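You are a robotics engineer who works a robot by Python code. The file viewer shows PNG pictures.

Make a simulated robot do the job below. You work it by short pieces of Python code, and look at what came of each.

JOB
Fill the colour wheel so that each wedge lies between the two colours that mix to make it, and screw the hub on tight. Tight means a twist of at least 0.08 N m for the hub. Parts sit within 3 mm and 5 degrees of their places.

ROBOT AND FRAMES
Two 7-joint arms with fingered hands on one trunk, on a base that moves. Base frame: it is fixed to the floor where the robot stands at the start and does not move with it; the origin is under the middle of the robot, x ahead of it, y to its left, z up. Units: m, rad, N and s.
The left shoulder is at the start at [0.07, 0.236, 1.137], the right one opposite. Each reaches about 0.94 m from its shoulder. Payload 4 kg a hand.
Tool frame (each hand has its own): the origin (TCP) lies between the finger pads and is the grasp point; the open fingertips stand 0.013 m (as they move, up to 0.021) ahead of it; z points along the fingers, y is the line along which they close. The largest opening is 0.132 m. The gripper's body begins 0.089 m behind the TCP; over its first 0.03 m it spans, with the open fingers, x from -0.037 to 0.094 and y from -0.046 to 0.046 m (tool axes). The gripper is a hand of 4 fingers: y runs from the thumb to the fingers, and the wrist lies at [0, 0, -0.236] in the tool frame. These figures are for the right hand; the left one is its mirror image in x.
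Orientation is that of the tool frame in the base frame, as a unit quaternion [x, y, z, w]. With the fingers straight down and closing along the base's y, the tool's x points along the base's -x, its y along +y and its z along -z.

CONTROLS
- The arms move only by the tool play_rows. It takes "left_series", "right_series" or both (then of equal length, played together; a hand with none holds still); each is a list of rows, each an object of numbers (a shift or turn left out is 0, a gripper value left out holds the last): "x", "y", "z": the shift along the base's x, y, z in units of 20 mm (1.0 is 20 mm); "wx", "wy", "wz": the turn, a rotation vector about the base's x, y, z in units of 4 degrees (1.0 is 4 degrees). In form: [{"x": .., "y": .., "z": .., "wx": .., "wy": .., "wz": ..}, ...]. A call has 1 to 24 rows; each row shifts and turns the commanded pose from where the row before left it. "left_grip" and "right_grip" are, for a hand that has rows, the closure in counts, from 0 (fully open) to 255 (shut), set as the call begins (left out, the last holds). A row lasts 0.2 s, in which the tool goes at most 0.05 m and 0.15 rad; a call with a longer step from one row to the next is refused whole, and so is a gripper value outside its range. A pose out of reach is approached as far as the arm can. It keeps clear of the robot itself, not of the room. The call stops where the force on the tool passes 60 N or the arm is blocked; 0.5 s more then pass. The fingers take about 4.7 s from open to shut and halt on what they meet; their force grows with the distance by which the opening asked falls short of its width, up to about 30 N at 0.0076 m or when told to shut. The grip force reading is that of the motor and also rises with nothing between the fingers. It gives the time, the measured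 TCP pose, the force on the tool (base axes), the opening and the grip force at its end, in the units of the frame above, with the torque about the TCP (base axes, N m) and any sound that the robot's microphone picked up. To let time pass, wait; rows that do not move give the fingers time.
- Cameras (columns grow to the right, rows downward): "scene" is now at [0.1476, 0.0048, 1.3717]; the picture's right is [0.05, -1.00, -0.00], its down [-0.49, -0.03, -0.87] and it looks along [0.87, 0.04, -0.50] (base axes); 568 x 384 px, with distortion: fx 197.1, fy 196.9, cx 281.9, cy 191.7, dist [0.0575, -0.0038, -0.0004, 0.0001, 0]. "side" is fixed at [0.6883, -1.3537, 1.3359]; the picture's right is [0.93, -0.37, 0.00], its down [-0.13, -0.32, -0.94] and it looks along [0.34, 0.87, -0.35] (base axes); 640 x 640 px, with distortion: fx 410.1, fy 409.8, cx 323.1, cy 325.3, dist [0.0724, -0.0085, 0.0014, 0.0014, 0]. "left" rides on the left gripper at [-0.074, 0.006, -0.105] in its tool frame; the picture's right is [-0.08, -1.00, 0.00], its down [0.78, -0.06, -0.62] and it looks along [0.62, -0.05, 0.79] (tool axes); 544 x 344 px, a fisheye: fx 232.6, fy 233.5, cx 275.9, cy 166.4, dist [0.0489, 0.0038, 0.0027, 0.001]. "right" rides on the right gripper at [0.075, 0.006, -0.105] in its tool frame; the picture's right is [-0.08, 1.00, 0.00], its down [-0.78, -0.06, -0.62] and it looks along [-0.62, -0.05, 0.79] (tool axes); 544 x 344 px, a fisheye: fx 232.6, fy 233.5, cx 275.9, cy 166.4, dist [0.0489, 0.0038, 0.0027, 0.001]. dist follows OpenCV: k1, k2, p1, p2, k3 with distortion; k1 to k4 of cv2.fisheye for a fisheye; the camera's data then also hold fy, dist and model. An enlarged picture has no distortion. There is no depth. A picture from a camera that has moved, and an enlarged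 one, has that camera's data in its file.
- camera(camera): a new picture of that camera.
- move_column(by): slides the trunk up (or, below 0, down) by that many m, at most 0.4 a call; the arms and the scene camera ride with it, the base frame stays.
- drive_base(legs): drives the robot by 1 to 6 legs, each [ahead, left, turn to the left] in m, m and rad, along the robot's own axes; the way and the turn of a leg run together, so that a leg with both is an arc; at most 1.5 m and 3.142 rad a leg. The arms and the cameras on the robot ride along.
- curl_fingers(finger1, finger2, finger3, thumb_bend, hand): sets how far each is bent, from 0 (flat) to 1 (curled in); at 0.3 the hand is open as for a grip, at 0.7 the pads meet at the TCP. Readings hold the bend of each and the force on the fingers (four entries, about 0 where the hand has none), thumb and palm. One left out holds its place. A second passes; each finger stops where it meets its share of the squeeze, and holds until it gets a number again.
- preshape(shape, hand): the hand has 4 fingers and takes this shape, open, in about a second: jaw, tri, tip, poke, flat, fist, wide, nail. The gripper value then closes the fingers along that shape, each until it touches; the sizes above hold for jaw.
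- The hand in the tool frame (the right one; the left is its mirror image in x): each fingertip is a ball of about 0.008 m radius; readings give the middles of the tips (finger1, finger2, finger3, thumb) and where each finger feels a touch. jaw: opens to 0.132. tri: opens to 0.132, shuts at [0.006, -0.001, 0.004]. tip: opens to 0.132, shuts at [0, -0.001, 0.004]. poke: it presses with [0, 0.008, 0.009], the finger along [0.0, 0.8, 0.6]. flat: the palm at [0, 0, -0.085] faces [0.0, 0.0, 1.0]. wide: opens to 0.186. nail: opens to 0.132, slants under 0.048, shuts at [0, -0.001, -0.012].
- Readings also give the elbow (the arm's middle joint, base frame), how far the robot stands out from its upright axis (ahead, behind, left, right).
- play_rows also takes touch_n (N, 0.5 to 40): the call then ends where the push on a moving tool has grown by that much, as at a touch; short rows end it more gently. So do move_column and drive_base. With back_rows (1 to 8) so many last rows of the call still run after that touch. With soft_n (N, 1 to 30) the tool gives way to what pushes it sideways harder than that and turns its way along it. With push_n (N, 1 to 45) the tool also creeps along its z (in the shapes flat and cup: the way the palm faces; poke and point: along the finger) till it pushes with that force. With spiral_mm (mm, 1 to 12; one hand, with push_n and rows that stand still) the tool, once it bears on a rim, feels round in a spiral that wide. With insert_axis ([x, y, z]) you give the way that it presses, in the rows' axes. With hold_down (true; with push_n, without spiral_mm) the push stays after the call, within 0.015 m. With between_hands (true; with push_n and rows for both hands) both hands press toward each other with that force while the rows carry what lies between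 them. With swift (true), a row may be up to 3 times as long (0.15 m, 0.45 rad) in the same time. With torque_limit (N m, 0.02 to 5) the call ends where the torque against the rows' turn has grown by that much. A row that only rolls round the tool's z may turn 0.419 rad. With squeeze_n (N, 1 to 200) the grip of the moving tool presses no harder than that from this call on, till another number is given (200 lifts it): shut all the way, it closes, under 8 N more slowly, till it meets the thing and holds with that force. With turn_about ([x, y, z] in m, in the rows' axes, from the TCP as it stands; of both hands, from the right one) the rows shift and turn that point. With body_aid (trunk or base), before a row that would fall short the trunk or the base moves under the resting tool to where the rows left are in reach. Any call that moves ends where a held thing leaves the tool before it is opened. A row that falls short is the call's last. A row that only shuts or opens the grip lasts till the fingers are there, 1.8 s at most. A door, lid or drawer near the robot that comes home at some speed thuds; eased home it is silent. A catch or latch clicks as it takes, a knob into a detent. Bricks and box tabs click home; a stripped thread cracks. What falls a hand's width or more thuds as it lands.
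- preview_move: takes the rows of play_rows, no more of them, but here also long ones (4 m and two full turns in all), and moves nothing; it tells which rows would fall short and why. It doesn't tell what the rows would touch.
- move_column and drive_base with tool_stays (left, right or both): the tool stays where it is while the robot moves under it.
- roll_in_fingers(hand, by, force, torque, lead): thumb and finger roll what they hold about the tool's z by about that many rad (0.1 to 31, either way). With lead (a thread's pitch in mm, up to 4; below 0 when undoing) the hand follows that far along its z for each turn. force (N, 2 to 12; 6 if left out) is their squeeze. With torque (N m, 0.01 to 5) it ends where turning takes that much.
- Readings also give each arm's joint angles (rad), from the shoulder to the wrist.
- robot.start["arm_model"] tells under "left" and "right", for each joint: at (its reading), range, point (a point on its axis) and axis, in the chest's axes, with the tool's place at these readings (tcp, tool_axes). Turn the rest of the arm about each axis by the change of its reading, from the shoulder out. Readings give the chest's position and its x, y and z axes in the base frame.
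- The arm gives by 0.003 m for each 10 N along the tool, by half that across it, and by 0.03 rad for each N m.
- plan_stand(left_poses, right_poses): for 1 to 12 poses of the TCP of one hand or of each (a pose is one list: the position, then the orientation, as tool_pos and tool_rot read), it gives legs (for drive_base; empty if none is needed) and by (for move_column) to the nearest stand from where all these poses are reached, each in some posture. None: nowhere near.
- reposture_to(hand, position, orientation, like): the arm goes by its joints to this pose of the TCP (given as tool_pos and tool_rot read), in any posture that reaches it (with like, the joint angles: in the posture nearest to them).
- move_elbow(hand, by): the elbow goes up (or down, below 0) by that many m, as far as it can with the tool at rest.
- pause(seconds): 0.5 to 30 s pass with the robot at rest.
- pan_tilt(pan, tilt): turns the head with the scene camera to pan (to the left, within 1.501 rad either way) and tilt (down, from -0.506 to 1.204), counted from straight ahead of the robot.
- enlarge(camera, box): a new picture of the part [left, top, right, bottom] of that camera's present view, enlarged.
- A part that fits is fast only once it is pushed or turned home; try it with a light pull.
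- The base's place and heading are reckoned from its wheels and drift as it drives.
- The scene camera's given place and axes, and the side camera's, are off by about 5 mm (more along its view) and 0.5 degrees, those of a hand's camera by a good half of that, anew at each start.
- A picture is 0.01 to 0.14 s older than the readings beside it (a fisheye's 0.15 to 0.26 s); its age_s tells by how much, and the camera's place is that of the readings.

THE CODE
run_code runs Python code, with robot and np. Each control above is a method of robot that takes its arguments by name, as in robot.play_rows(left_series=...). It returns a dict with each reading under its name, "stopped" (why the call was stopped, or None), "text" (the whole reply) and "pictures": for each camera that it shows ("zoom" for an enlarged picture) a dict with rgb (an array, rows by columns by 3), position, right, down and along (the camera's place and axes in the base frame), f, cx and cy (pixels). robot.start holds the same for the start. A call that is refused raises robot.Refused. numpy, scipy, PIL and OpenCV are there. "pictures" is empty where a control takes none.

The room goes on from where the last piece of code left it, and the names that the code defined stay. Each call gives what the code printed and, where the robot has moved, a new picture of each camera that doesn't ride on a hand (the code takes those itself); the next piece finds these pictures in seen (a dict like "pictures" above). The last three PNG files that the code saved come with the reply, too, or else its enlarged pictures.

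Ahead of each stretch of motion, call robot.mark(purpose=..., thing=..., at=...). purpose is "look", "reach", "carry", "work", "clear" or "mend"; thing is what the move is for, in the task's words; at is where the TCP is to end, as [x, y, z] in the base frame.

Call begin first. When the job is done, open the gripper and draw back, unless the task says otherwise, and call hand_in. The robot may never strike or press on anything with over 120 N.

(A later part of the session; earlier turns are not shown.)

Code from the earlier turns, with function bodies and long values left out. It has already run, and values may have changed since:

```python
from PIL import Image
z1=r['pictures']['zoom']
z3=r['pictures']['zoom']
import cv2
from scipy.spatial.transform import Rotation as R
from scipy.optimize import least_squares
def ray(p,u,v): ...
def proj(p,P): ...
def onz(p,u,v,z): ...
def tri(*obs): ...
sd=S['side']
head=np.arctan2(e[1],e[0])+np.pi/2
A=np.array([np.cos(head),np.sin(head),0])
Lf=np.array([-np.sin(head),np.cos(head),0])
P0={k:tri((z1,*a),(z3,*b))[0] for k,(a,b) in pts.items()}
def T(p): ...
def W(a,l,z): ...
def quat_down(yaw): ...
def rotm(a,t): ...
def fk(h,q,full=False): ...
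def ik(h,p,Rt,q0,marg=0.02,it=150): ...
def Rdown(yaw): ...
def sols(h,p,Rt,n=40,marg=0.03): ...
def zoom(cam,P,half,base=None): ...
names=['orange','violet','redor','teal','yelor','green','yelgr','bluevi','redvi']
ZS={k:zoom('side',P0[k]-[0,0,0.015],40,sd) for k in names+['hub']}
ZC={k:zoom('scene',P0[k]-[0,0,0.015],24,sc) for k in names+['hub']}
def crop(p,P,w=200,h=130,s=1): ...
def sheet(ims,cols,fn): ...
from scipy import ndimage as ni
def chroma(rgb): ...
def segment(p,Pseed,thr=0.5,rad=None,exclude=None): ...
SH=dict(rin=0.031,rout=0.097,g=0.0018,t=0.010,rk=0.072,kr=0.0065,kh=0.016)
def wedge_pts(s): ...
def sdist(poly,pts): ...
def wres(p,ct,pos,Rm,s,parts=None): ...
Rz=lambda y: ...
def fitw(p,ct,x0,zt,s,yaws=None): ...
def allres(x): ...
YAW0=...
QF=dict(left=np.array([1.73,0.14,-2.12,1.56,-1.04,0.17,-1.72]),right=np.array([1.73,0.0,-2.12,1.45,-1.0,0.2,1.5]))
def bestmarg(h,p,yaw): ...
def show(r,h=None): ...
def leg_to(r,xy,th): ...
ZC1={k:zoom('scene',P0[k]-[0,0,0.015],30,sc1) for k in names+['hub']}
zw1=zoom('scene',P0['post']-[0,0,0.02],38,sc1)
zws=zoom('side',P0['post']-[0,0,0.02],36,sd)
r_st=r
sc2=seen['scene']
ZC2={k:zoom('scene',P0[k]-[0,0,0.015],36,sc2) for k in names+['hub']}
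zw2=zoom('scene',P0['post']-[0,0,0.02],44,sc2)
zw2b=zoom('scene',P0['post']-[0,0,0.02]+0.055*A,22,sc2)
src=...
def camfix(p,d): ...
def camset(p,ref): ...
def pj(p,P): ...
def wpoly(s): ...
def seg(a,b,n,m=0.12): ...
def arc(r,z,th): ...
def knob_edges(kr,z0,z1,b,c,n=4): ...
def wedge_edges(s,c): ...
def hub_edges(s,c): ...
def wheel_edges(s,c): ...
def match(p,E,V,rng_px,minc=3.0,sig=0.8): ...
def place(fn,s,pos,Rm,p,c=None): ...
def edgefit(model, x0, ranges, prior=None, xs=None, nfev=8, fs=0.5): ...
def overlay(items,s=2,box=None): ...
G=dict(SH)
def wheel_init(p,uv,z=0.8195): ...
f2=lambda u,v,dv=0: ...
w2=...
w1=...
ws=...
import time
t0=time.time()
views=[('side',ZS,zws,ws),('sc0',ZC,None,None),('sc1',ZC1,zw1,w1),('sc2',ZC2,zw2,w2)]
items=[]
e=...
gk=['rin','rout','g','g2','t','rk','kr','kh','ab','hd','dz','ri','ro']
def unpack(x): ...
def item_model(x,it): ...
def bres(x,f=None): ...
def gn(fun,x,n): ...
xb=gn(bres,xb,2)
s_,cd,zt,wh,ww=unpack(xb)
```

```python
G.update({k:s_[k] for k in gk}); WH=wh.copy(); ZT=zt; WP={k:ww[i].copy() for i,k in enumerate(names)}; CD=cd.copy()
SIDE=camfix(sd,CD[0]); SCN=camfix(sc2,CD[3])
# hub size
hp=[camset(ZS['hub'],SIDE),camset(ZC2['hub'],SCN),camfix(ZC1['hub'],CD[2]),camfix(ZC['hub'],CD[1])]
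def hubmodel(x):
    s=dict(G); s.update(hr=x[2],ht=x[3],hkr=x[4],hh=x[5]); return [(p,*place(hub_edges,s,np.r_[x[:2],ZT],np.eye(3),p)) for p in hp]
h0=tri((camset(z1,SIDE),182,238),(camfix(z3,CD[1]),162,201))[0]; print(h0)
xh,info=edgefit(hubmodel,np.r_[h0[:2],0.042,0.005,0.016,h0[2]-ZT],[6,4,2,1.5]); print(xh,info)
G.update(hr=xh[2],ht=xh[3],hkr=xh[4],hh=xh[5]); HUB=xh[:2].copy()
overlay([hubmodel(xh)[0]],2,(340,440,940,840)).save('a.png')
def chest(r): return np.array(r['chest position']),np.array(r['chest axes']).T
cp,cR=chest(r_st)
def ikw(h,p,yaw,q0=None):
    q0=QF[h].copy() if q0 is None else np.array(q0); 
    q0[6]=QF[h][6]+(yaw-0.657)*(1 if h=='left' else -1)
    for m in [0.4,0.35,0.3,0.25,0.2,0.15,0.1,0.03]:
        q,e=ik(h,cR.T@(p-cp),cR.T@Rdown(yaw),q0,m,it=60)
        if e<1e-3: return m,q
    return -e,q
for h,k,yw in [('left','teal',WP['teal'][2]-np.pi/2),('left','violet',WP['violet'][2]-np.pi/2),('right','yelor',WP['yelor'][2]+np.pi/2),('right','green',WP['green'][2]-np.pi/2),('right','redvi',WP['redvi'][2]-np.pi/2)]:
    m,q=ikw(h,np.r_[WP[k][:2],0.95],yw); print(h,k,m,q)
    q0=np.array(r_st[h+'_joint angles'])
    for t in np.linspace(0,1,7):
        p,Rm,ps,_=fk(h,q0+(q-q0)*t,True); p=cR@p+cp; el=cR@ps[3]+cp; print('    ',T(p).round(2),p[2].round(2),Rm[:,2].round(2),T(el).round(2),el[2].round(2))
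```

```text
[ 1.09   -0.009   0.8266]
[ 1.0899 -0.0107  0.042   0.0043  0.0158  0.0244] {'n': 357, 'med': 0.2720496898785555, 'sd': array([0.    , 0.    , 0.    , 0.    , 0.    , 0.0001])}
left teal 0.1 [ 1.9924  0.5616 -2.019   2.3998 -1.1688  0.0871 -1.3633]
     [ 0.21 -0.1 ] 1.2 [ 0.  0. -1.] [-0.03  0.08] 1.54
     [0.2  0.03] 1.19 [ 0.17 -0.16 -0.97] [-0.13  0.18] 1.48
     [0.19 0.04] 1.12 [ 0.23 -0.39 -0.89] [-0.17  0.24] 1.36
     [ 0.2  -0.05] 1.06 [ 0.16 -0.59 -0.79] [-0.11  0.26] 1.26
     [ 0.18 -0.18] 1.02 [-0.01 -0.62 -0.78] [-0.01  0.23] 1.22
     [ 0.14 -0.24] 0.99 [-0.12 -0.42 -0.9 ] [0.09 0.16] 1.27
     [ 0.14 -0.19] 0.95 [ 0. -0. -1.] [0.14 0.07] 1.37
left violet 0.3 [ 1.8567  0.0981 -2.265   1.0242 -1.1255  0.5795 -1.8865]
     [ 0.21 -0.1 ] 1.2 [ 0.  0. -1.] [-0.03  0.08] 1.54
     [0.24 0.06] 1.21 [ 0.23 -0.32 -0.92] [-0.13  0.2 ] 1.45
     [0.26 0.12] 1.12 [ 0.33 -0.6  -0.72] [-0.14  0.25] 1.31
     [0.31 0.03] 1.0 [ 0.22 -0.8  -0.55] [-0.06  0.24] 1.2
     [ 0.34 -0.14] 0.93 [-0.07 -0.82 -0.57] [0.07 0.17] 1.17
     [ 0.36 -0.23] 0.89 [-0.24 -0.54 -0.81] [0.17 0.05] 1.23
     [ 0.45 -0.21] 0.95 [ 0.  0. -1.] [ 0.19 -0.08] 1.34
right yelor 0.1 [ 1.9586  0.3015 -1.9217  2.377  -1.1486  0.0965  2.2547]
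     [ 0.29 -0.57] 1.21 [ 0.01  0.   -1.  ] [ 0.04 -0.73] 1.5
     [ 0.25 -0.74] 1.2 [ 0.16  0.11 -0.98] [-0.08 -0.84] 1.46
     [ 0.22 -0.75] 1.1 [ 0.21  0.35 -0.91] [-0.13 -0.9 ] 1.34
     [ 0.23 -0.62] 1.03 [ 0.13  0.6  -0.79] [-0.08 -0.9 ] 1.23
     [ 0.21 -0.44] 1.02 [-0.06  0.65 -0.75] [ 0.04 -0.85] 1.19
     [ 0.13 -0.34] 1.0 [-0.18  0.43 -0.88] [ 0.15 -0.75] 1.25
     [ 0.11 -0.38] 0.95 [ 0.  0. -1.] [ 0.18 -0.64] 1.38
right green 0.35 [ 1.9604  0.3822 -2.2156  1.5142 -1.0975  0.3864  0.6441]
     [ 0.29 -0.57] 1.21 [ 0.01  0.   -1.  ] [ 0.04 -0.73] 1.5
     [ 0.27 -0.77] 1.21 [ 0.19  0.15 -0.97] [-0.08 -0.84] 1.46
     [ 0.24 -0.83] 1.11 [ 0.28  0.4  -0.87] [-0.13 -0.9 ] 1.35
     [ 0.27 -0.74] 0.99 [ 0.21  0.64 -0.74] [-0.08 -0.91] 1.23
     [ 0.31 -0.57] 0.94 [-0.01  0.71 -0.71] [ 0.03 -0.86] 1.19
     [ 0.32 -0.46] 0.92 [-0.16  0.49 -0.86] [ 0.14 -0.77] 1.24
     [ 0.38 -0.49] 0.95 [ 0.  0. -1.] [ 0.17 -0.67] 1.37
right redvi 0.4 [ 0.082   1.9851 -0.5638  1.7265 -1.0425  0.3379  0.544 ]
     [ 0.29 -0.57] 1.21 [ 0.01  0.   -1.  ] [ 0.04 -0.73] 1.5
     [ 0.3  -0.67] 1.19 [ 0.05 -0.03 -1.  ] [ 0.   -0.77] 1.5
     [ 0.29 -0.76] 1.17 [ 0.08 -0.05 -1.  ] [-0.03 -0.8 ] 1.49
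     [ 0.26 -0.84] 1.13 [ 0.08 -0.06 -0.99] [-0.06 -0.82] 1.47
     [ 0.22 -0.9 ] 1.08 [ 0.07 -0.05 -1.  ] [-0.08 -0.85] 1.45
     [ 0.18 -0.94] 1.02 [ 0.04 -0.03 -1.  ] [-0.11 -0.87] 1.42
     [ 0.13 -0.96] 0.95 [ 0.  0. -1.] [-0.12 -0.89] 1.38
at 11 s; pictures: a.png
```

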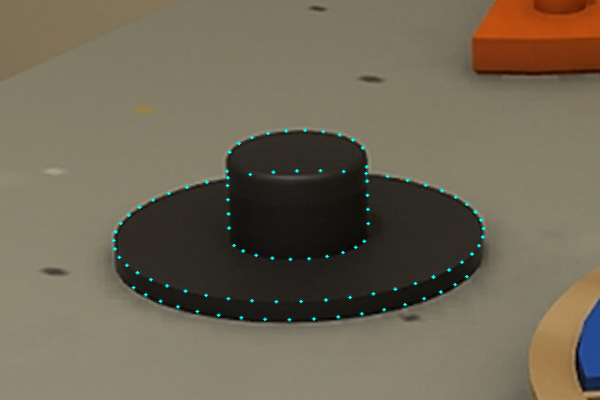

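```python
def qd(yaw): return R.from_matrix(Rdown(yaw)).as_quat().tolist()
k='teal'; h='left'
OFF={'left':np.array([0.003,0.002,0.0]),'right':np.array([0.003,0.002,0.0])}
pg=np.r_[WP[k][:2],ZT+0.0235]+OFF[h]; yw=WP[k][2]-np.pi/2
robot.mark(purpose='reach',thing='blue-green wedge',at=pg.round(4).tolist())
r=robot.preshape(shape='tip',hand='left'); print(r['left_fingertips'],r['left_bend'])
ph=np.r_[pg[:2],0.91]; m,q=ikw(h,ph,yw); print(m,q)
r=robot.reposture_to(hand=h,position=ph.tolist(),orientation=qd(yw),like=q.tolist()); show(r); print(ph)
hl=robot.camera(camera='left'); print([k for k in hl]); hl=hl['pictures']['left']
Image.fromarray(hl['rgb']).resize((1088,688),Image.LANCZOS).save('a.png')
```

```text
[[-0.0227, 0.099, -0.0093], [-0.0004, 0.074, 0.0048], [0.0231, 0.0982, -0.0082], [0.0002, -0.0761, 0.0028]] [0.06, 0.3, 0.06, 0.24]
0.15 [ 1.9067  0.5322 -2.0879  2.3493 -1.1282 -0.0237 -1.4026]
stopped: None clock 19.8 base [0.8027, -0.4633, 0.657] chest [0.8089, -0.4639, 1.2556]
  left pos [1.0069, -0.1427, 0.9099] rot [-0.326, 0.945, 0.0, -0.002] F [0.0, -0.6, -0.1] w 0.132 gf 0.0 q [1.894, 0.539, -2.061, 2.361, -1.152, -0.023, -1.386]
  right pos [1.3566, -0.3581, 1.2038] rot [-0.323, 0.947, 0.0, -0.001] F [0.5, 0.3, -0.2] w 0.1318 gf 0.1 q [-0.552, 2.555, 0.88, 1.749, -1.431, 0.78, 0.922]
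[ 1.0069 -0.1434  0.91  ]
['stopped', 'text', 'taken', 'pictures']
at 20 s; pictures: scene, side, a.png
```

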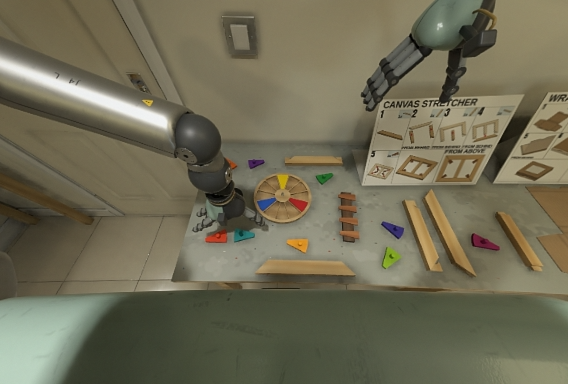

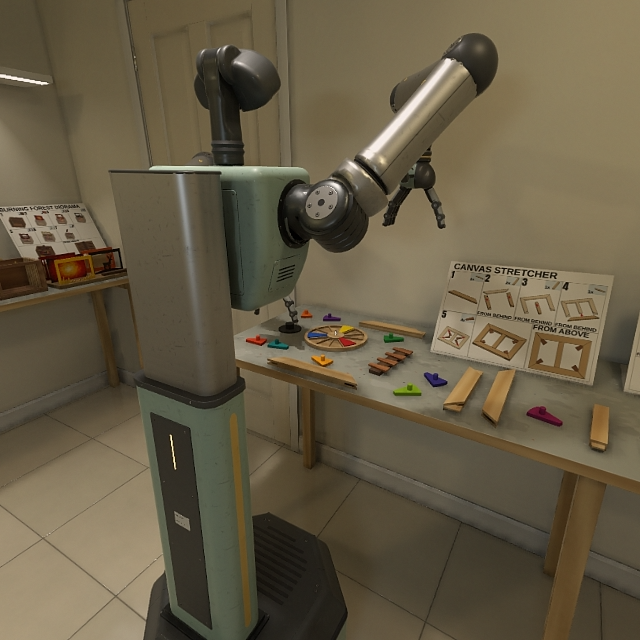

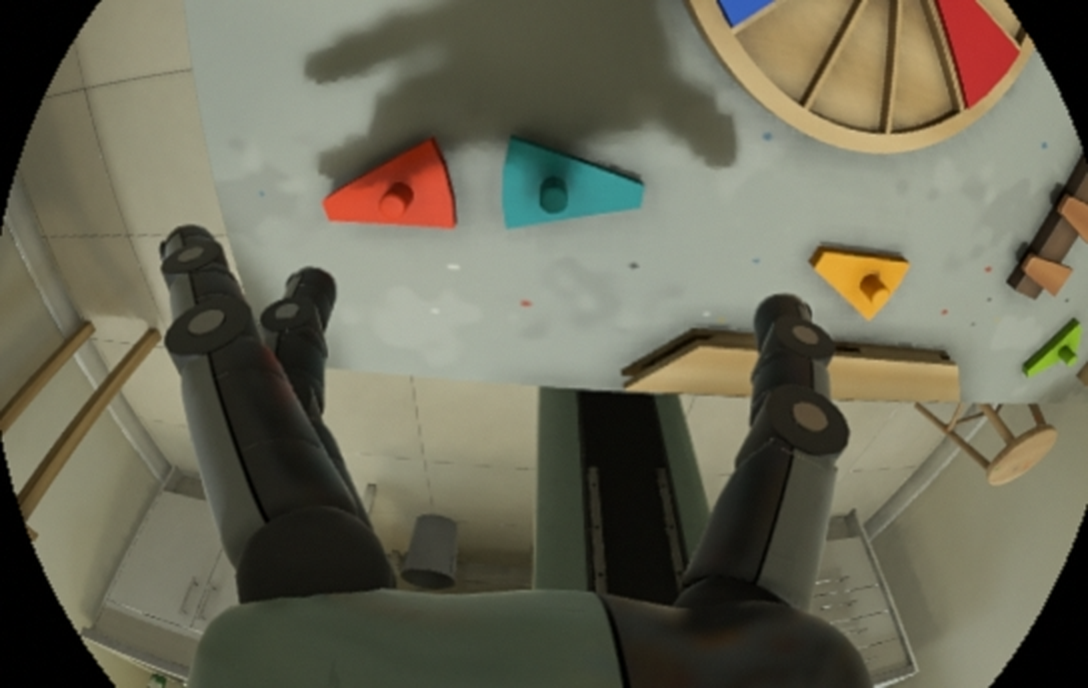

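```python
src2=r'''
def wpose(k): 
    w=WP[k]; return (np.r_[w[:2],ZT if len(w)==3 else w[3]],Rz(w[2]))
def camM(p): return R.from_matrix(np.c_[p['right'],p['down'],p['along']]).as_matrix()
def movecam(p,Rm,t):
    q=dict(p); q['position']=Rm@p['position']+t; q['right'],q['down'],q['along']=(Rm@camM(p)).T; return q
def rebase(p,base_old,base_new):
    Rm=camM(base_new)@camM(base_old).T; return movecam(p,Rm,base_new['position']-Rm@base_old['position'])
def world_items(p,objs):
    o=[]
    for k in objs:
        if k=='wheel': o.append((p,*place(wheel_edges,G,WH[:3],Rz(WH[3]),p)))
        elif k=='hub': o.append((p,*place(hub_edges,G,np.r_[HUB,ZT],np.eye(3),p)))
        else: o.append((p,*place(wedge_edges,G,*wpose(k),p)))
    return o
def prep(p):
    p['_sm']=(0.8,ni.gaussian_filter(np.sqrt(p['rgb'].astype(float)+6)*20,(0.8,0.8,0))); return p
def register(pl,ranges,d0=None,sp=0.005,sr=0.01):
    for p,_ in pl: prep(p)
    return edgefit(lambda d:sum([world_items(camfix(p,d),objs) for p,objs in pl],[]),np.zeros(6) if d0 is None else d0,ranges,prior=lambda d:d/np.r_[[sp]*3,[sr]*3]*0.5,xs=np.r_[[1e-3]*3,[3e-3]*3])
def tool(r,h): return np.array(r[h+'_tool_pos']),R.from_quat(r[h+'_tool_rot']).as_matrix()
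'''
exec(src2)
d,info=register([(hl,['teal','redor','yelor','wheel'])],[8,5,3,2]); print(d,info)
hz=[(zoom('left',np.r_[WP[k][:2],ZT+0.01],70,hl),[k]) for k in ['teal','redor','yelor']]+[(robot.enlarge(camera='left',box=[350,0,510,101])['pictures']['zoom'],['wheel'])]
print({a:b for a,b in hz[0][0].items() if a not in('rgb','_sm')}); print({a:b for a,b in hl.items() if a not in('rgb','_sm')})
d,info=register(hz,[6,3,2,1.5],d); print(d,info)
sheet([overlay(world_items(camfix(p,d),o),1) for p,o in hz],2,'a.png')
HL=[(r,hl,camfix(hl,d))]
tp,tR=tool(r,'left'); print('cam in tool',tR.T@(hl['position']-tp))
ce=camfix(hl,d); Rm=camM(hl)@camM(ce).T; P=np.r_[WP['teal'][:2],ZT+0.0235]; print('offset at teal',Rm@(P-ce['position'])+hl['position']-P)
th=tp+tR@np.array(r['left_fingertips'][3])
za=zoom('side',th,30,sd); zb=zoom('scene',th,30,seen['scene'])
print({a:b for a,b in seen['scene'].items() if a!='rgb'})
def ballov(p,C,rad=0.008):
    im=p['rgb'].copy()
    for c in C:
        u=pj(p,c)[0]; rr_=p['f']*rad/((c-p['position'])@p['along']); cv2.circle(im,(int(u[0]*16),int(u[1]*16)),int(rr_*16),(255,0,0),1,cv2.LINE_AA,4)
    return Image.fromarray(im)
sheet([ballov(camset(za,SIDE),[th]),ballov(camset(zb,SCN),[th])],2,'b.png')
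```

```text
[-0.0002  0.0022  0.0052 -0.0044 -0.0021  0.0021] {'n': 360, 'med': 0.17434132055831414, 'sd': array([0.0004, 0.0003, 0.0002, 0.0013, 0.0014, 0.0005])}
{'position': array([ 1.0612, -0.0936,  1.016 ]), 'right': array([ 0.6742, -0.7385, -0.0003]), 'down': array([-0.5798, -0.5296,  0.6191]), 'along': array([-0.4574, -0.4173, -0.7853]), 'f': 817.8, 'cx': 271.4, 'cy': 541.7, 'age_s': 0.22}
{'position': array([ 1.0612, -0.0936,  1.016 ]), 'right': array([ 0.6742, -0.7385, -0.0003]), 'down': array([-0.5798, -0.5296,  0.6191]), 'along': array([-0.4574, -0.4173, -0.7853]), 'f': 232.6, 'cx': 275.9, 'cy': 166.4, 'fy': 233.5, 'dist': array([0.0489, 0.0038, 0.0027, 0.001 ]), 'model': 'fisheye', 'age_s': 0.22}
[ 0.0001  0.0026  0.0051 -0.0035 -0.0014  0.0011] {'n': 507, 'med': 0.24910547978531192, 'sd': array([0.0001, 0.0001, 0.    , 0.0003, 0.0003, 0.0001])}
cam in tool [-0.0726  0.0053 -0.1064]
offset at teal [-0.0005 -0.0019 -0.0052]
{'position': array([ 0.9067, -0.389 ,  1.4497]), 'right': array([ 0.6094, -0.7929, -0.0003]), 'down': array([-0.6686, -0.5138, -0.5376]), 'along': array([ 0.4261,  0.3278, -0.8432]), 'f': 197.1, 'cx': 281.9, 'cy': 191.7, 'fy': 196.9, 'dist': array([ 0.0575, -0.0038, -0.0004,  0.0001,  0.    ]), 'model': 'radial', 'age_s': 0.038}
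at 20 s; pictures: a.png, b.png
```

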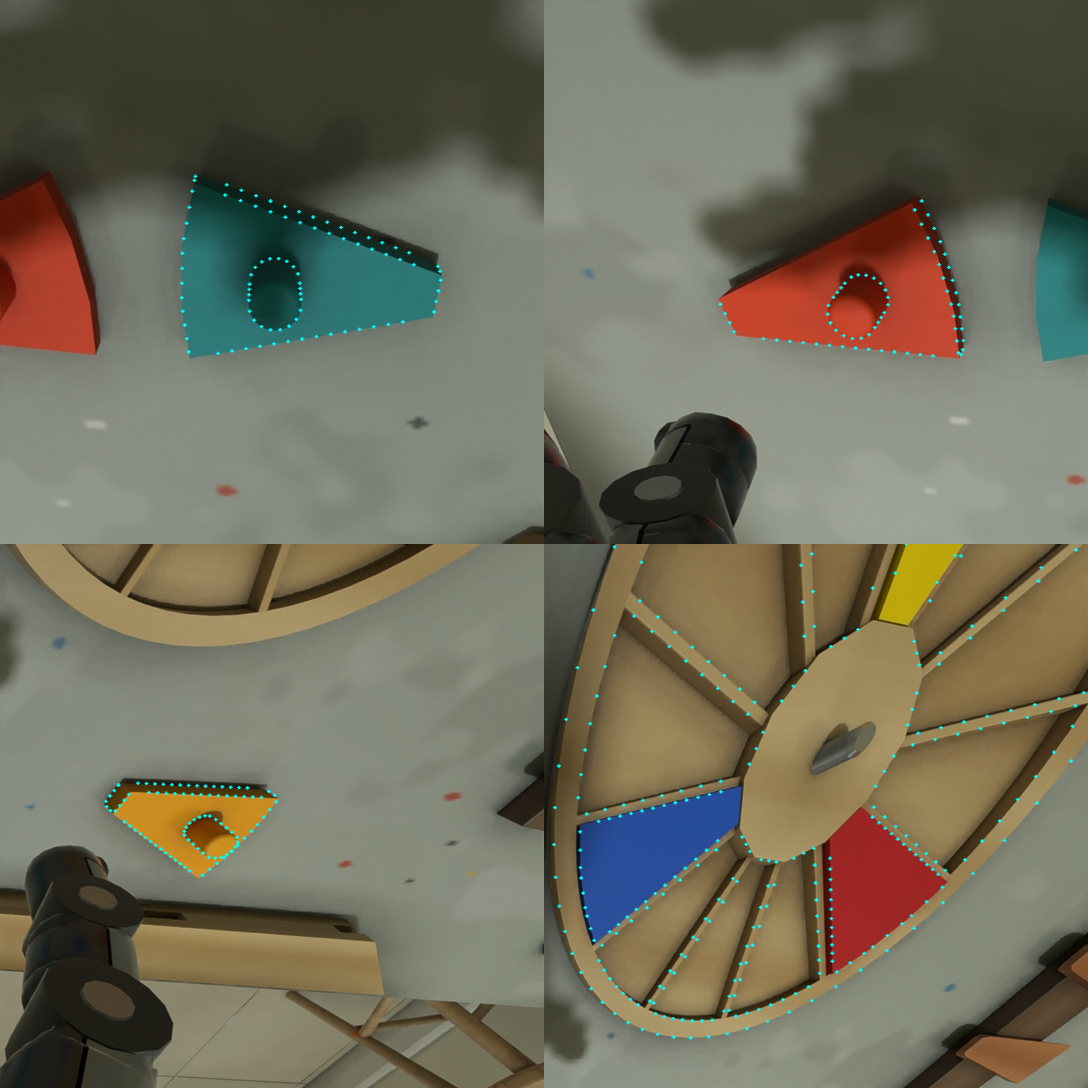

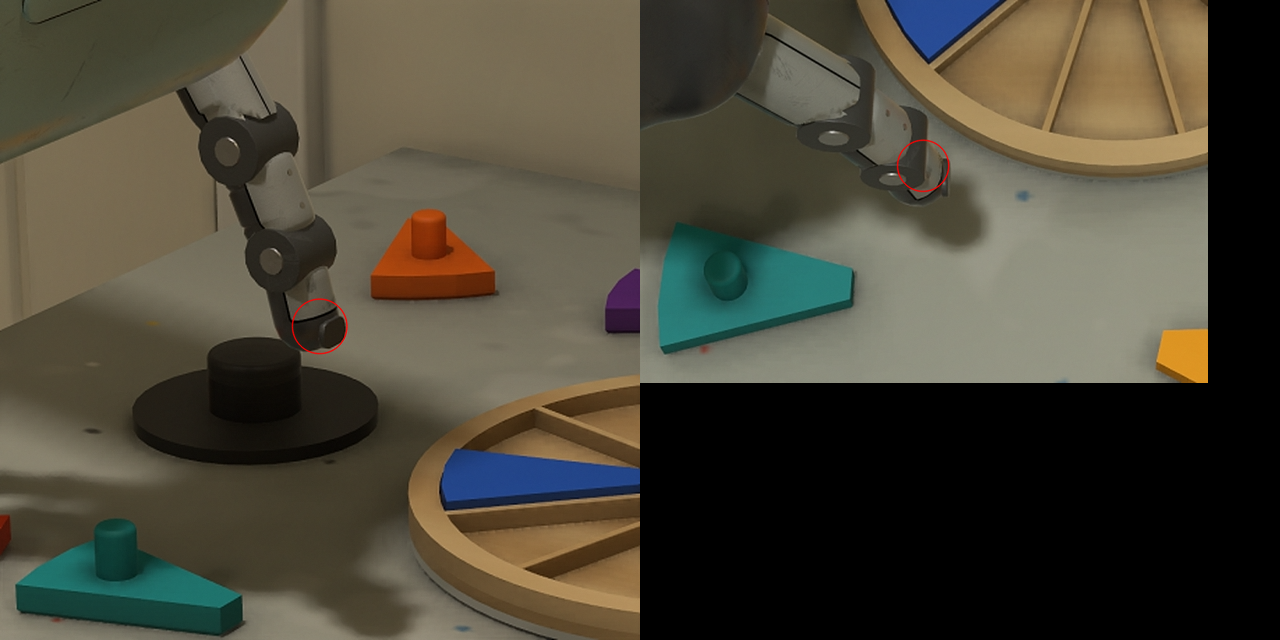

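```python
src3=r'''
CMD={}; LAST={}
def counts(w): return int(round(255*(1-w/0.132)))
def rows_from(h,poses):
    p,Rm=CMD[h]; rows=[]
    for p2,R2 in poses:
        d=(p2-p)/0.02; w=R.from_matrix(R2@Rm.T).as_rotvec()/np.radians(4)
        rows.append(dict(x=float(d[0]),y=float(d[1]),z=float(d[2]),wx=float(w[0]),wy=float(w[1]),wz=float(w[2]))); p,Rm=p2,R2
    return rows
def ease(n): 
    t=np.arange(1,n+1)/n; return 0.35*t+0.65*(3*t**2-2*t**3)
def line(h,p,Rm=None,n=5,start=None,lin=False):
    p0,R0=start or CMD[h]; Rm=R0 if Rm is None else Rm; w=R.from_matrix(Rm@R0.T).as_rotvec()
    return [(p0+(p-p0)*s,R.from_rotvec(w*s).as_matrix()@R0) for s in (np.arange(1,n+1)/n if lin else ease(n))]
def play(h,poses,grip=None,quiet=False,**kw):
    global r
    a={h+'_series':rows_from(h,poses)}
    if grip is not None: a[h+'_grip']=grip
    r=robot.play_rows(**a,**kw); tp,tR=tool(r,h)
    if not quiet:
        print('stopped:',r['stopped'],'| pos',tp,'err mm',((tp-poses[-1][0])*1000).round(1),'rot err deg',np.degrees(R.from_matrix(tR@poses[-1][1].T).as_rotvec()).round(2),'F',r[h+'_wrist_force'],'w',r[h+'_grip_width'],'ff',r[h+'_finger forces'],'chest z',r['chest position'][2],'q',r[h+'_joint angles'])
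    CMD[h]=poses[-1] if r['stopped'] is None else (tp,tR)
    return r
def yaw_of(Rm): return np.arctan2(-Rm[0,1],Rm[1,1])
'''
exec(src3)
CMD['left']=(ph.copy(),Rdown(yw))
OFF['left']=np.array([0.003,0.0,0.0])
pg=np.r_[WP['teal'][:2],ZT+0.0235]+OFF['left']
r=play('left',line('left',np.r_[pg[:2],0.85],n=17),grip=counts(0.032)); print(r['left_fingertips'],r['left_bend'],list(r['pictures']))
hl=robot.camera(camera='left')['pictures']['left']
tp,tR=tool(r,'left'); tips=[tp+tR@np.array(f) for f in r['left_fingertips']]
za=zoom('side',tp-[0,0,0.01],24,sd); zb=zoom('left',tp-[0,0,0.015],80,hl)
sheet([ballov(camset(za,SIDE),tips),ballov(zb,tips)],2,'b.png')
Image.fromarray(hl['rgb']).resize((1088,688),Image.LANCZOS).save('a.png')
```

```text
stopped: None | pos [ 1.0079 -0.146   0.8496] err mm [ 1.  -0.6 -0.4] rot err deg [-0.07  0.22  0.34] F [0.5, 0.7, 0.4] w 0.0324 ff [0.0, 0.1, 0.1, 0.1, 0.0, 0.0] chest z 1.2556 q [1.749, 0.501, -2.131, 2.276, -1.105, -0.175, -1.445]
[[-0.0235, 0.1027, -0.0136], [0.0, 0.0234, 0.0048], [0.0228, 0.1022, -0.0132], [0.0006, -0.0254, 0.0032]] [0.01, 0.61, 0.01, 0.6] []
at 24 s; pictures: scene, side, b.png, a.png
```

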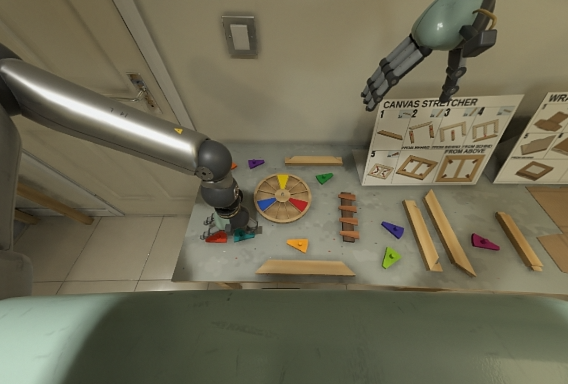

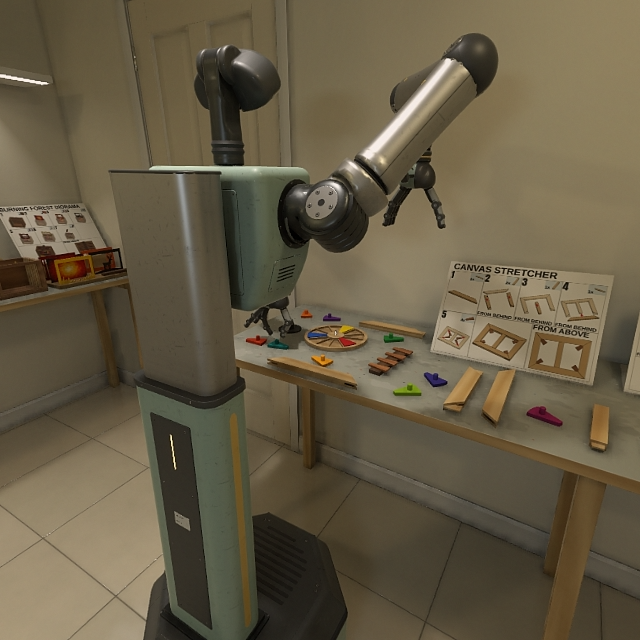

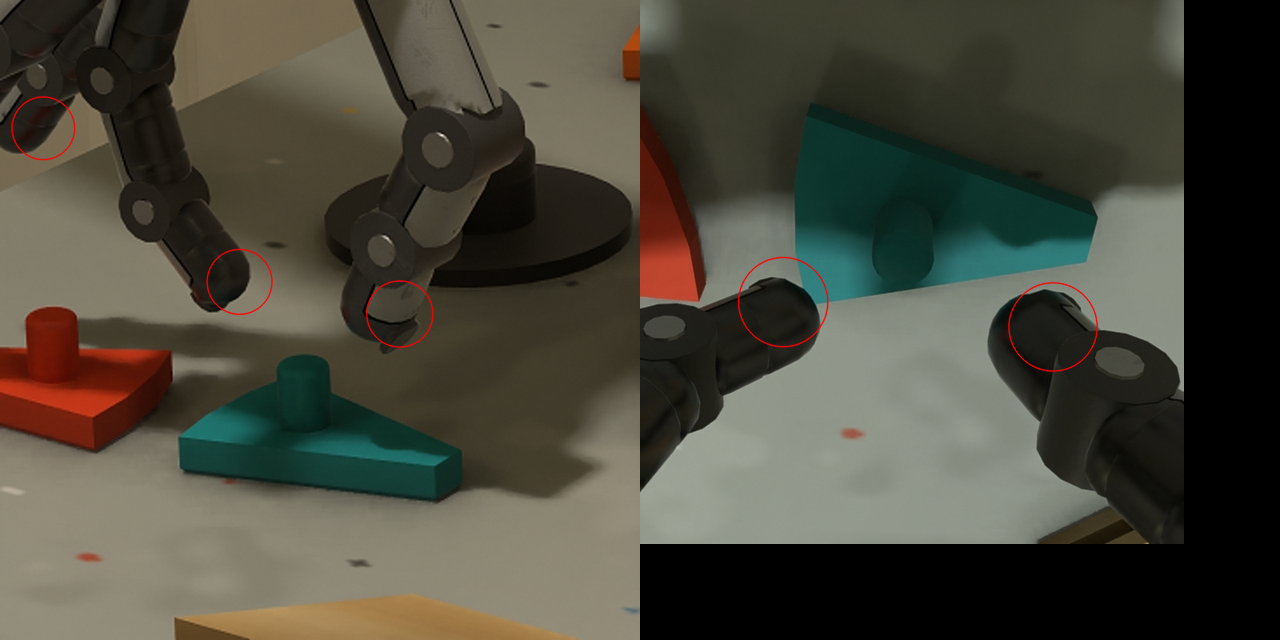

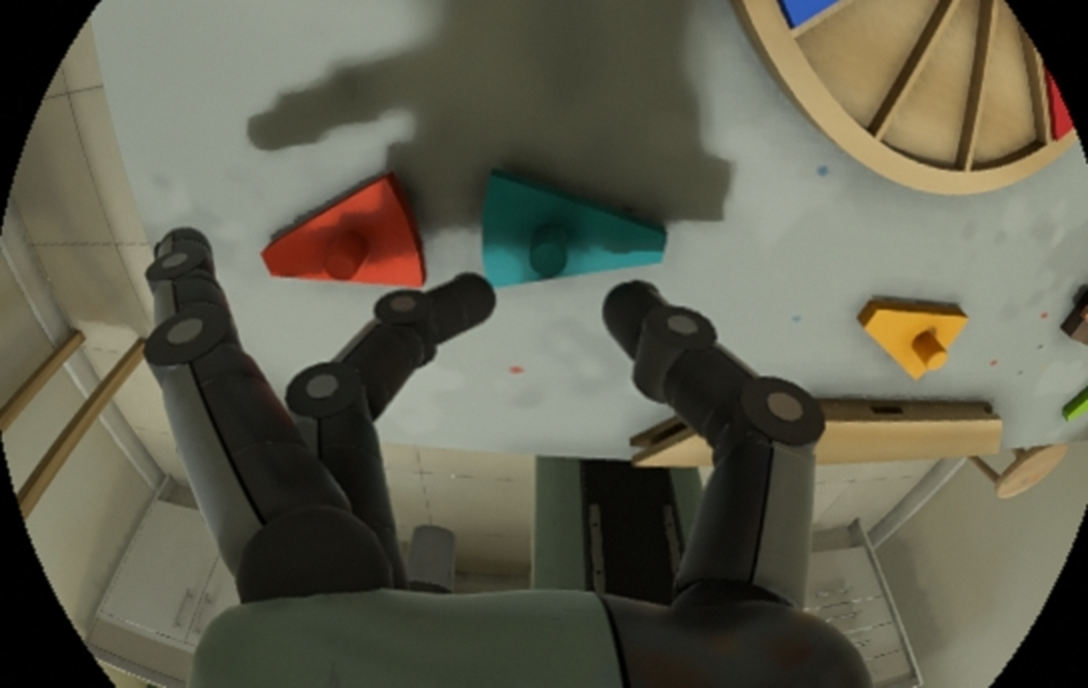

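```python
d,info=register([(hl,['teal','redor','yelor','wheel'])],[8,5,3,2],d); print(d,info)
hz=[(zb,['teal']),(zoom('left',np.r_[WP['redor'][:2],ZT+0.01],70,hl),['redor']),(zoom('left',np.r_[WP['yelor'][:2],ZT+0.01],50,hl),['yelor']),(robot.enlarge(camera='left',box=[370,0,530,101])['pictures']['zoom'],['wheel'])]
d,info=register(hz,[5,3,2,1.5],d); print(d,info)
ce=camfix(hl,d); HL.append((r,hl,ce))
def bright(p,box,s,gam=0.5):
    im=Image.fromarray((255*(p['rgb']/255.)**gam).astype(np.uint8)).crop(box); return im.resize((im.width*s,im.height*s),Image.BICUBIC)
def circ(im,box,s,cs):
    a=np.array(im)
    for u,v,rr_ in cs: cv2.circle(a,(int(((u+.5-box[0])*s-.5)*16),int(((v+.5-box[1])*s-.5)*16)),int(rr_*s*16),(255,0,0),1,cv2.LINE_AA,4)
    return Image.fromarray(a)
ca=[(220,276,29),(377,307,35)]; cb=[(142,317,38),(396,338,47)]
b1=(100,160,470,370); b2=(90,230,460,440)
sheet([circ(bright(za,b1,3),b1,3,ca),circ(bright(zb,b2,3),b2,3,cb)],1,'a.png')
for i,j in enumerate([1,3]):
    X,e=tri((camset(za,SIDE),*ca[i][:2]),(camfix(zb,d),*cb[i][:2])); print(X,e,'reading-world mm',(tips[j]-X)*1000,'rel knob',T(X)-T(np.r_[WP['teal'][:2],0]))
```

```text
[-0.0006  0.0011  0.0061 -0.0051  0.0003  0.0005] {'n': 354, 'med': 0.20426581384338022, 'sd': array([0.0002, 0.0002, 0.0001, 0.001 , 0.0012, 0.0005])}
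[-0.0008  0.0013  0.0059 -0.003  -0.0014  0.0002] {'n': 418, 'med': 0.3435119733147196, 'sd': array([0.0001, 0.    , 0.    , 0.0003, 0.0003, 0.0001])}
[ 0.9882 -0.1295  0.8477] [np.float64(4.5210256481276236e-05), np.float64(4.521025648150635e-05)] reading-world mm [ 5.2259  1.8811 -2.9044] rel knob [-0.0029  0.0222]
[ 1.0174 -0.1672  0.8492] [np.float64(8.038676062998704e-05), np.float64(8.03867606302053e-05)] reading-world mm [ 5.6448  0.8291 -2.8387] rel knob [-0.0024 -0.0255]
at 24 s; pictures: a.png
```

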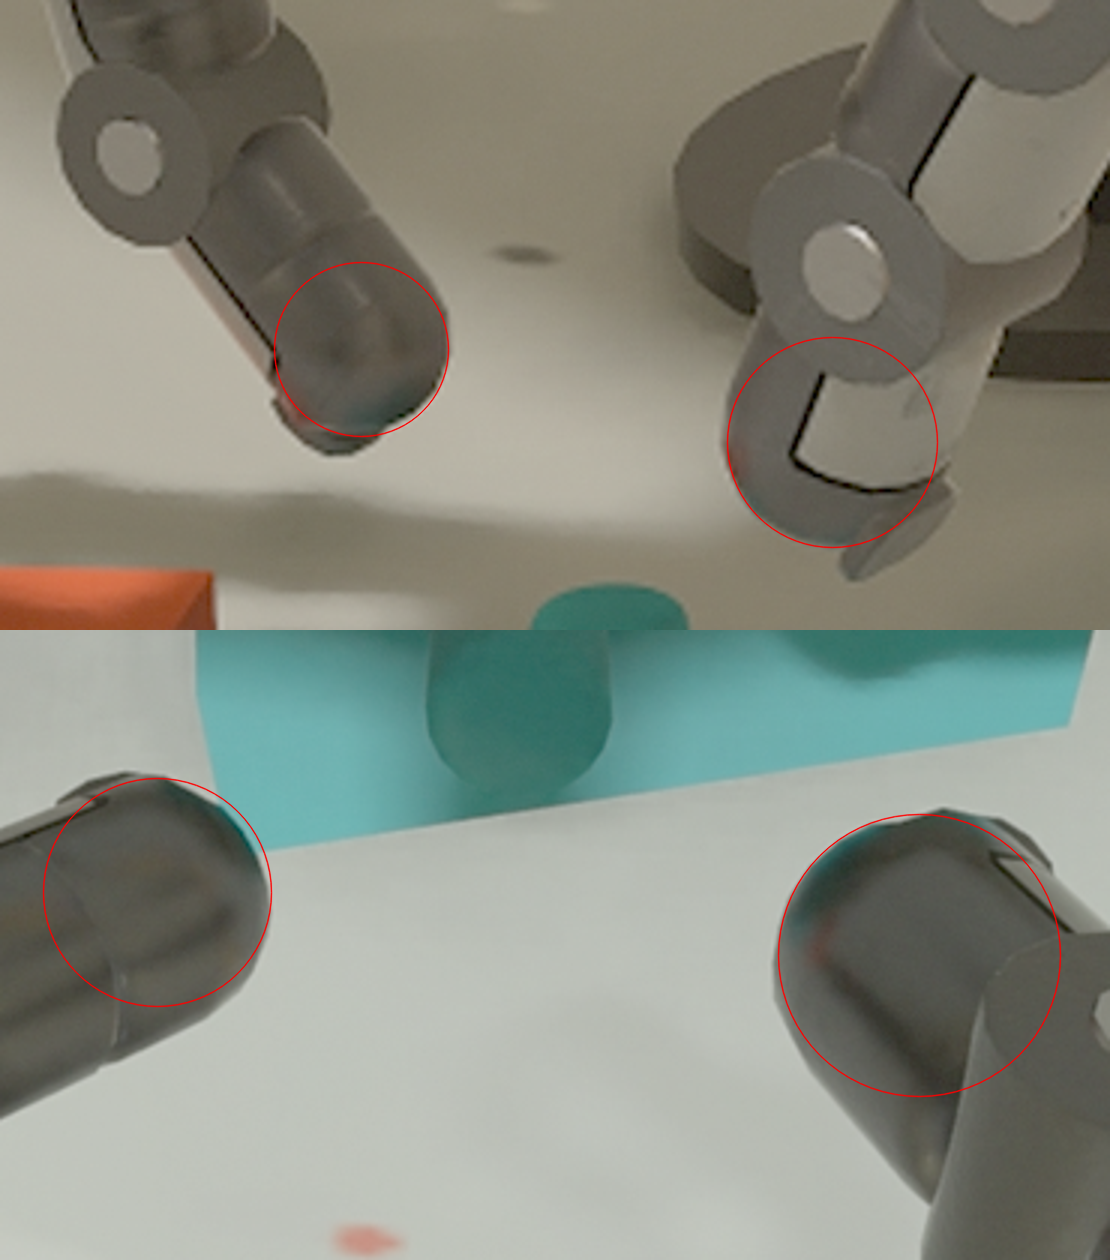

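```python
src4=r'''
def toolw(h,ce):
    Rc,tc=C2T[h]; M=camM(ce); return ce['position']+M@tc, M@Rc
def camw_guess(h,p):
    tp,tR=tool(r,h); Rc,tc=C2T[h]; M=tR@Rc.T; q=dict(p); q['position']=tp-OFF[h]-M@tc; q['right'],q['down'],q['along']=M.T; return q
def hand_reg(h,objs,zooms=(),verbose=True):
    p=robot.camera(camera=h)['pictures'][h]; g=camw_guess(h,p)
    d,info=register([(g,objs)],[6,4,2.5,1.5],sp=0.003,sr=0.01); pl=[(g,objs)]
    for P,half,ob in zooms:
        z=zoom(h,P,half,camfix(g,d)); pl.append((camset(z,g),ob))
    if zooms: d,info=register(pl,[3,2,1.5],d,sp=0.003,sr=0.01)
    ce=camfix(g,d); tw,Rw=toolw(h,ce); tp,tR=tool(r,h)
    if verbose: print('reg n',info['n'],'med %.2f'%info['med'],'reading-world mm',((tp-tw)*1000).round(1),'cmd-world mm',((CMD[h][0]-tw)*1000).round(1),'rot world-cmd deg',np.degrees(R.from_matrix(Rw@CMD[h][1].T).as_rotvec()).round(2))
    LOG.append((h,tp,tR,CMD[h],tw,Rw,r[h+'_joint angles']))
    return ce,tw,Rw,[(camfix(q,d),o) for q,o in pl]
'''
exec(src4); LOG=[]
tw=np.r_[WP['teal'][:2],0.8525]-0.00265*A-0.00105*Lf; tp,tR=tool(r,'left')
M=camM(ce); C2T={'left':(M.T@tR,M.T@(tw-ce['position']))}; OFF['left']=tp-tw; print(OFF['left'],tR.T@(ce['position']-tw))
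GZ=0.0243
tgt=np.r_[WP['teal'][:2],ZT+GZ]
r=play('left',line('left',CMD['left'][0]+tgt-tw,n=5),grip=counts(0.024),touch_n=4)
ce,tw,Rw,pl=hand_reg('left',['teal','redor','yelor','wheel'],[(tgt-[0,0,0.012],80,['teal'])])
print('pinch-knob in tool mm',Rw.T@(tw-tgt)*1000, np.degrees(yaw_of(Rw)-WP['teal'][2]))
overlay(world_items(*pl[1]),2).save('a.png')
```

```text
[ 0.0054  0.0018 -0.0029] [-0.0781  0.0062 -0.1104]
stopped: None | pos [ 1.0076 -0.1435  0.826 ] err mm [-0.8 -0.5  0.7] rot err deg [-0.07  0.22  0.34] F [0.2, -0.7, 0.4] w 0.0238 ff [0.0, 0.1, 0.1, 0.0, 0.0, 0.0] chest z 1.2556 q [1.693, 0.496, -2.159, 2.229, -1.077, -0.223, -1.491]
reg n 378 med 0.31 reading-world mm [ 4.4  1.2 -1.4] cmd-world mm [ 5.2  1.7 -2.1] rot world-cmd deg [-0.13 -0.09  0.39]
pinch-knob in tool mm [0.1201 0.9955 0.3544] -89.61224587402569
at 25 s; pictures: scene, side, a.png
```

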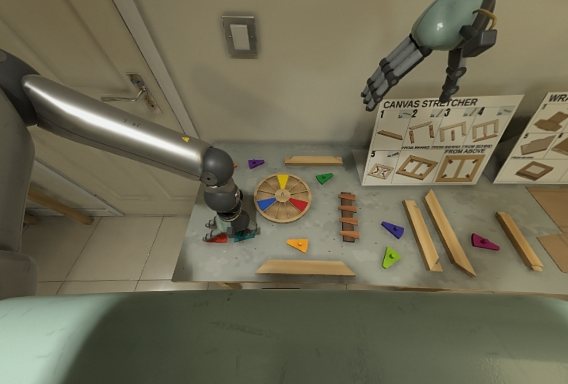

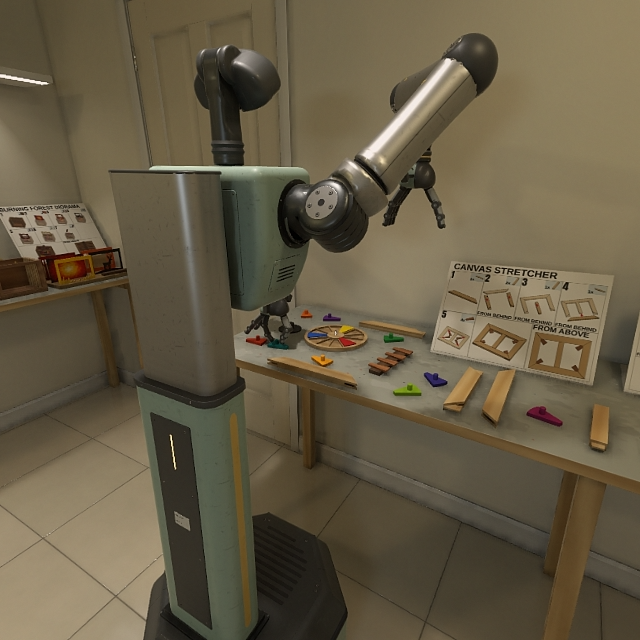

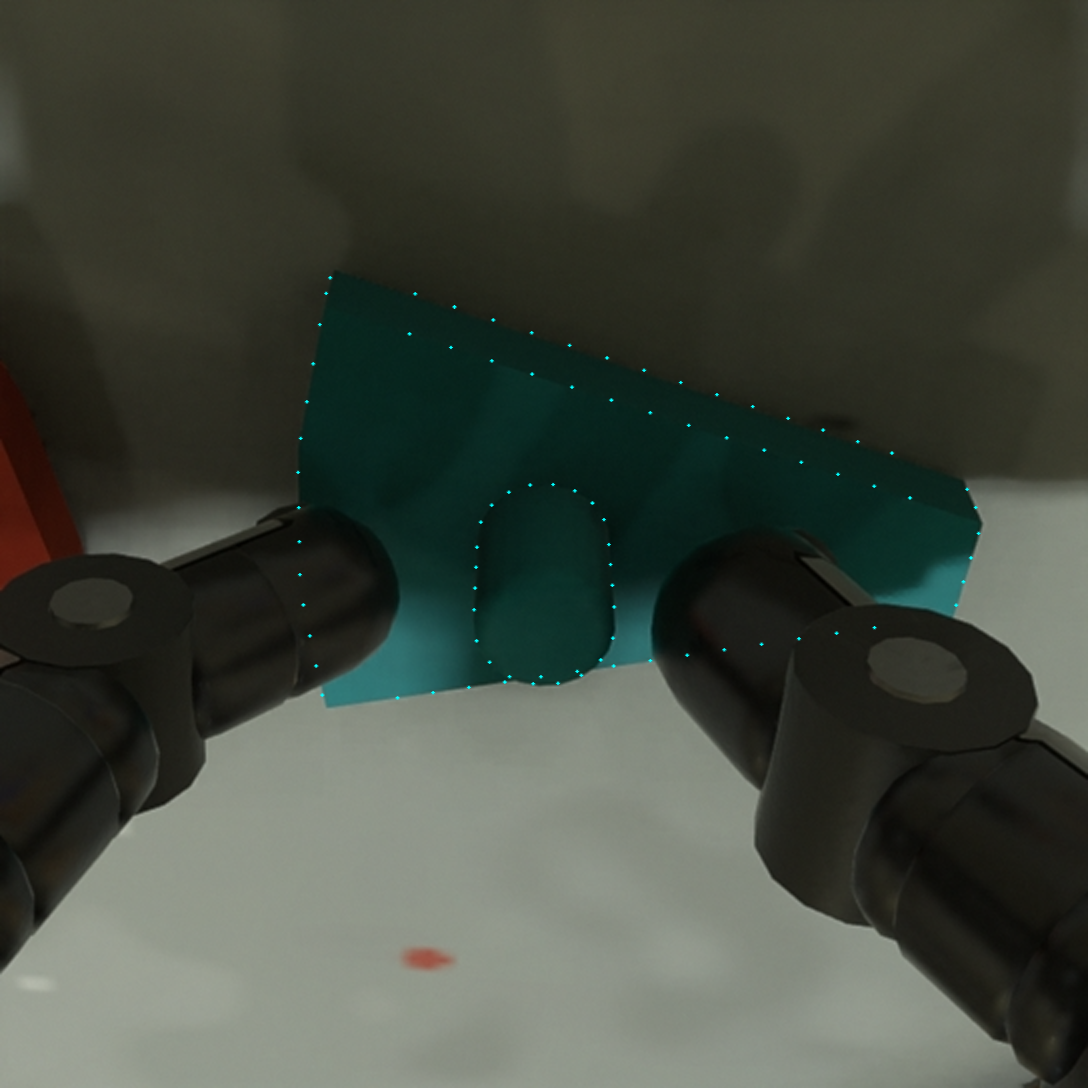

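```python
src5=r'''
def fit_held(pics,pos,Rm,fn=None,ranges=(8,5,3,2,1.5),sp=0.004,sr=0.1):
    fn=fn or wedge_edges
    for p in pics: prep(p)
    mk=lambda x:(pos+x[:3],R.from_rotvec(x[3:]).as_matrix()@Rm)
    x,info=edgefit(lambda x:[(p,*place(fn,G,*mk(x),p)) for p in pics],np.zeros(6),ranges,prior=lambda x:x/np.r_[[sp]*3,[sr]*3]*0.5,xs=np.r_[[1e-3]*3,[2e-2]*3])
    return (*mk(x),info)
def rpy(Rm): return R.from_matrix(Rm).as_euler('ZYX',degrees=True).round(2)
'''
exec(src5)
r=play('left',[CMD['left']],grip=255,squeeze_n=8); print(r['text'])
ce,tw,Rw,pl=hand_reg('left',['redor','yelor','wheel'])
zh=camset(zoom('left',tgt-[0,0,0.012],80,ce),ce); zs=camset(zoom('side',tgt-[0,0,0.012],30,SIDE),SIDE)
pw,Rwd,info=fit_held([zh,zs],*wpose('teal')); print(pw-wpose('teal')[0],rpy(Rwd),np.degrees(WP['teal'][2]),info)
sheet([overlay([(p,*place(wedge_edges,G,pw,Rwd,p))],1) for p in (zs,zh)],2,'a.png')
```

```text
stopped: None | pos [ 1.0078 -0.1435  0.8259] err mm [-0.6 -0.5  0.6] rot err deg [-0.07  0.22  0.34] F [0.4, -0.5, 0.4] w 0.0091 ff [0.0, 7.1, 0.0, 0.0, 7.0, 0.1] chest z 1.2556 q [1.693, 0.496, -2.159, 2.229, -1.077, -0.225, -1.491]
clock: 26.6
left_tool_pos: [1.0078, -0.1435, 0.8259]
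left_tool_rot: [-0.326, 0.945, 0.0, -0.002]
left_wrist_force: [0.4, -0.5, 0.4]
left_mean force: [-0.2, -0.2, 0.04]
left_ft_torque: [-0.01, 0.03, 0.06]
left_grip_width: 0.0091
left_finger_force: 7.7
left_shape: tip
left_bend: [0.09, 0.68, 0.09, 0.67]
left_finger forces: [0.0, 7.1, 0.0, 0.0, 7.0, 0.1]
left_fingertips: [[-0.0238, 0.0942, -0.0054], [-0.0001, 0.0115, 0.0038], [0.0225, 0.0951, -0.005], [0.0001, -0.0142, 0.0031]]
left_touch: [-, [0.0006, 0.006, 0.0041], -, [-0.0005, -0.0071, 0.0027]]
left_joint angles: [1.693, 0.496, -2.159, 2.229, -1.077, -0.225, -1.491]
left_elbow: [0.8861, 0.0693, 1.2768]
right_tool_pos: [1.3567, -0.3581, 1.2037]
right_tool_rot: [-0.323, 0.947, 0.0, -0.001]
right_wrist_force: [-0.7, 0.7, -0.1]
right_mean force: [0.03, -0.09, 0.05]
right_ft_torque: [-0.02, 0.01, 0.03]
right_grip_width: 0.1318
right_finger_force: 0.1
right_shape: jaw
right_bend: [0.3, 0.3, 0.3, 0.3]
right_finger forces: [0.1, 0.1, 0.1, 0.1, 0.0, 0.0]
right_fingertips: [[0.0234, 0.0737, 0.0058], [-0.0006, 0.074, 0.0051], [-0.0231, 0.0739, 0.0044], [-0.0001, -0.0751, 0.0038]]
right_joint angles: [-0.552, 2.555, 0.88, 1.751, -1.431, 0.78, 0.922]
right_elbow: [1.2494, -0.6401, 1.5024]
left joints allow a turn about the tool's z of: [1.571, -4.538]
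trunk travel left (down, up): [-0.736, 0.204]
robot x, y, heading: [0.8027, -0.4633, 0.657]
stands out: [0.556, 0.288, 0.455, 0.491]
chest position: [0.8089, -0.4639, 1.2556]
chest axes: [[0.7926, 0.6098, -0.0033], [-0.6098, 0.7926, 0.0003], [0.0028, 0.0018, 1.0]]
head pan, tilt: [0.0, 1.0]
reg n 236 med 0.20 reading-world mm [ 4.5  1.5 -1.3] cmd-world mm [ 5.1  2.1 -1.9] rot world-cmd deg [-0.1   0.1   0.39]
[-0.0007 -0.0001  0.0007] [127.64   0.99   0.45] 127.72988915333919 {'n': 131, 'med': 0.3290894614826003, 'sd': array([0.    , 0.    , 0.    , 0.0024, 0.0024, 0.0016])}
at 27 s; pictures: scene, side, a.png
```

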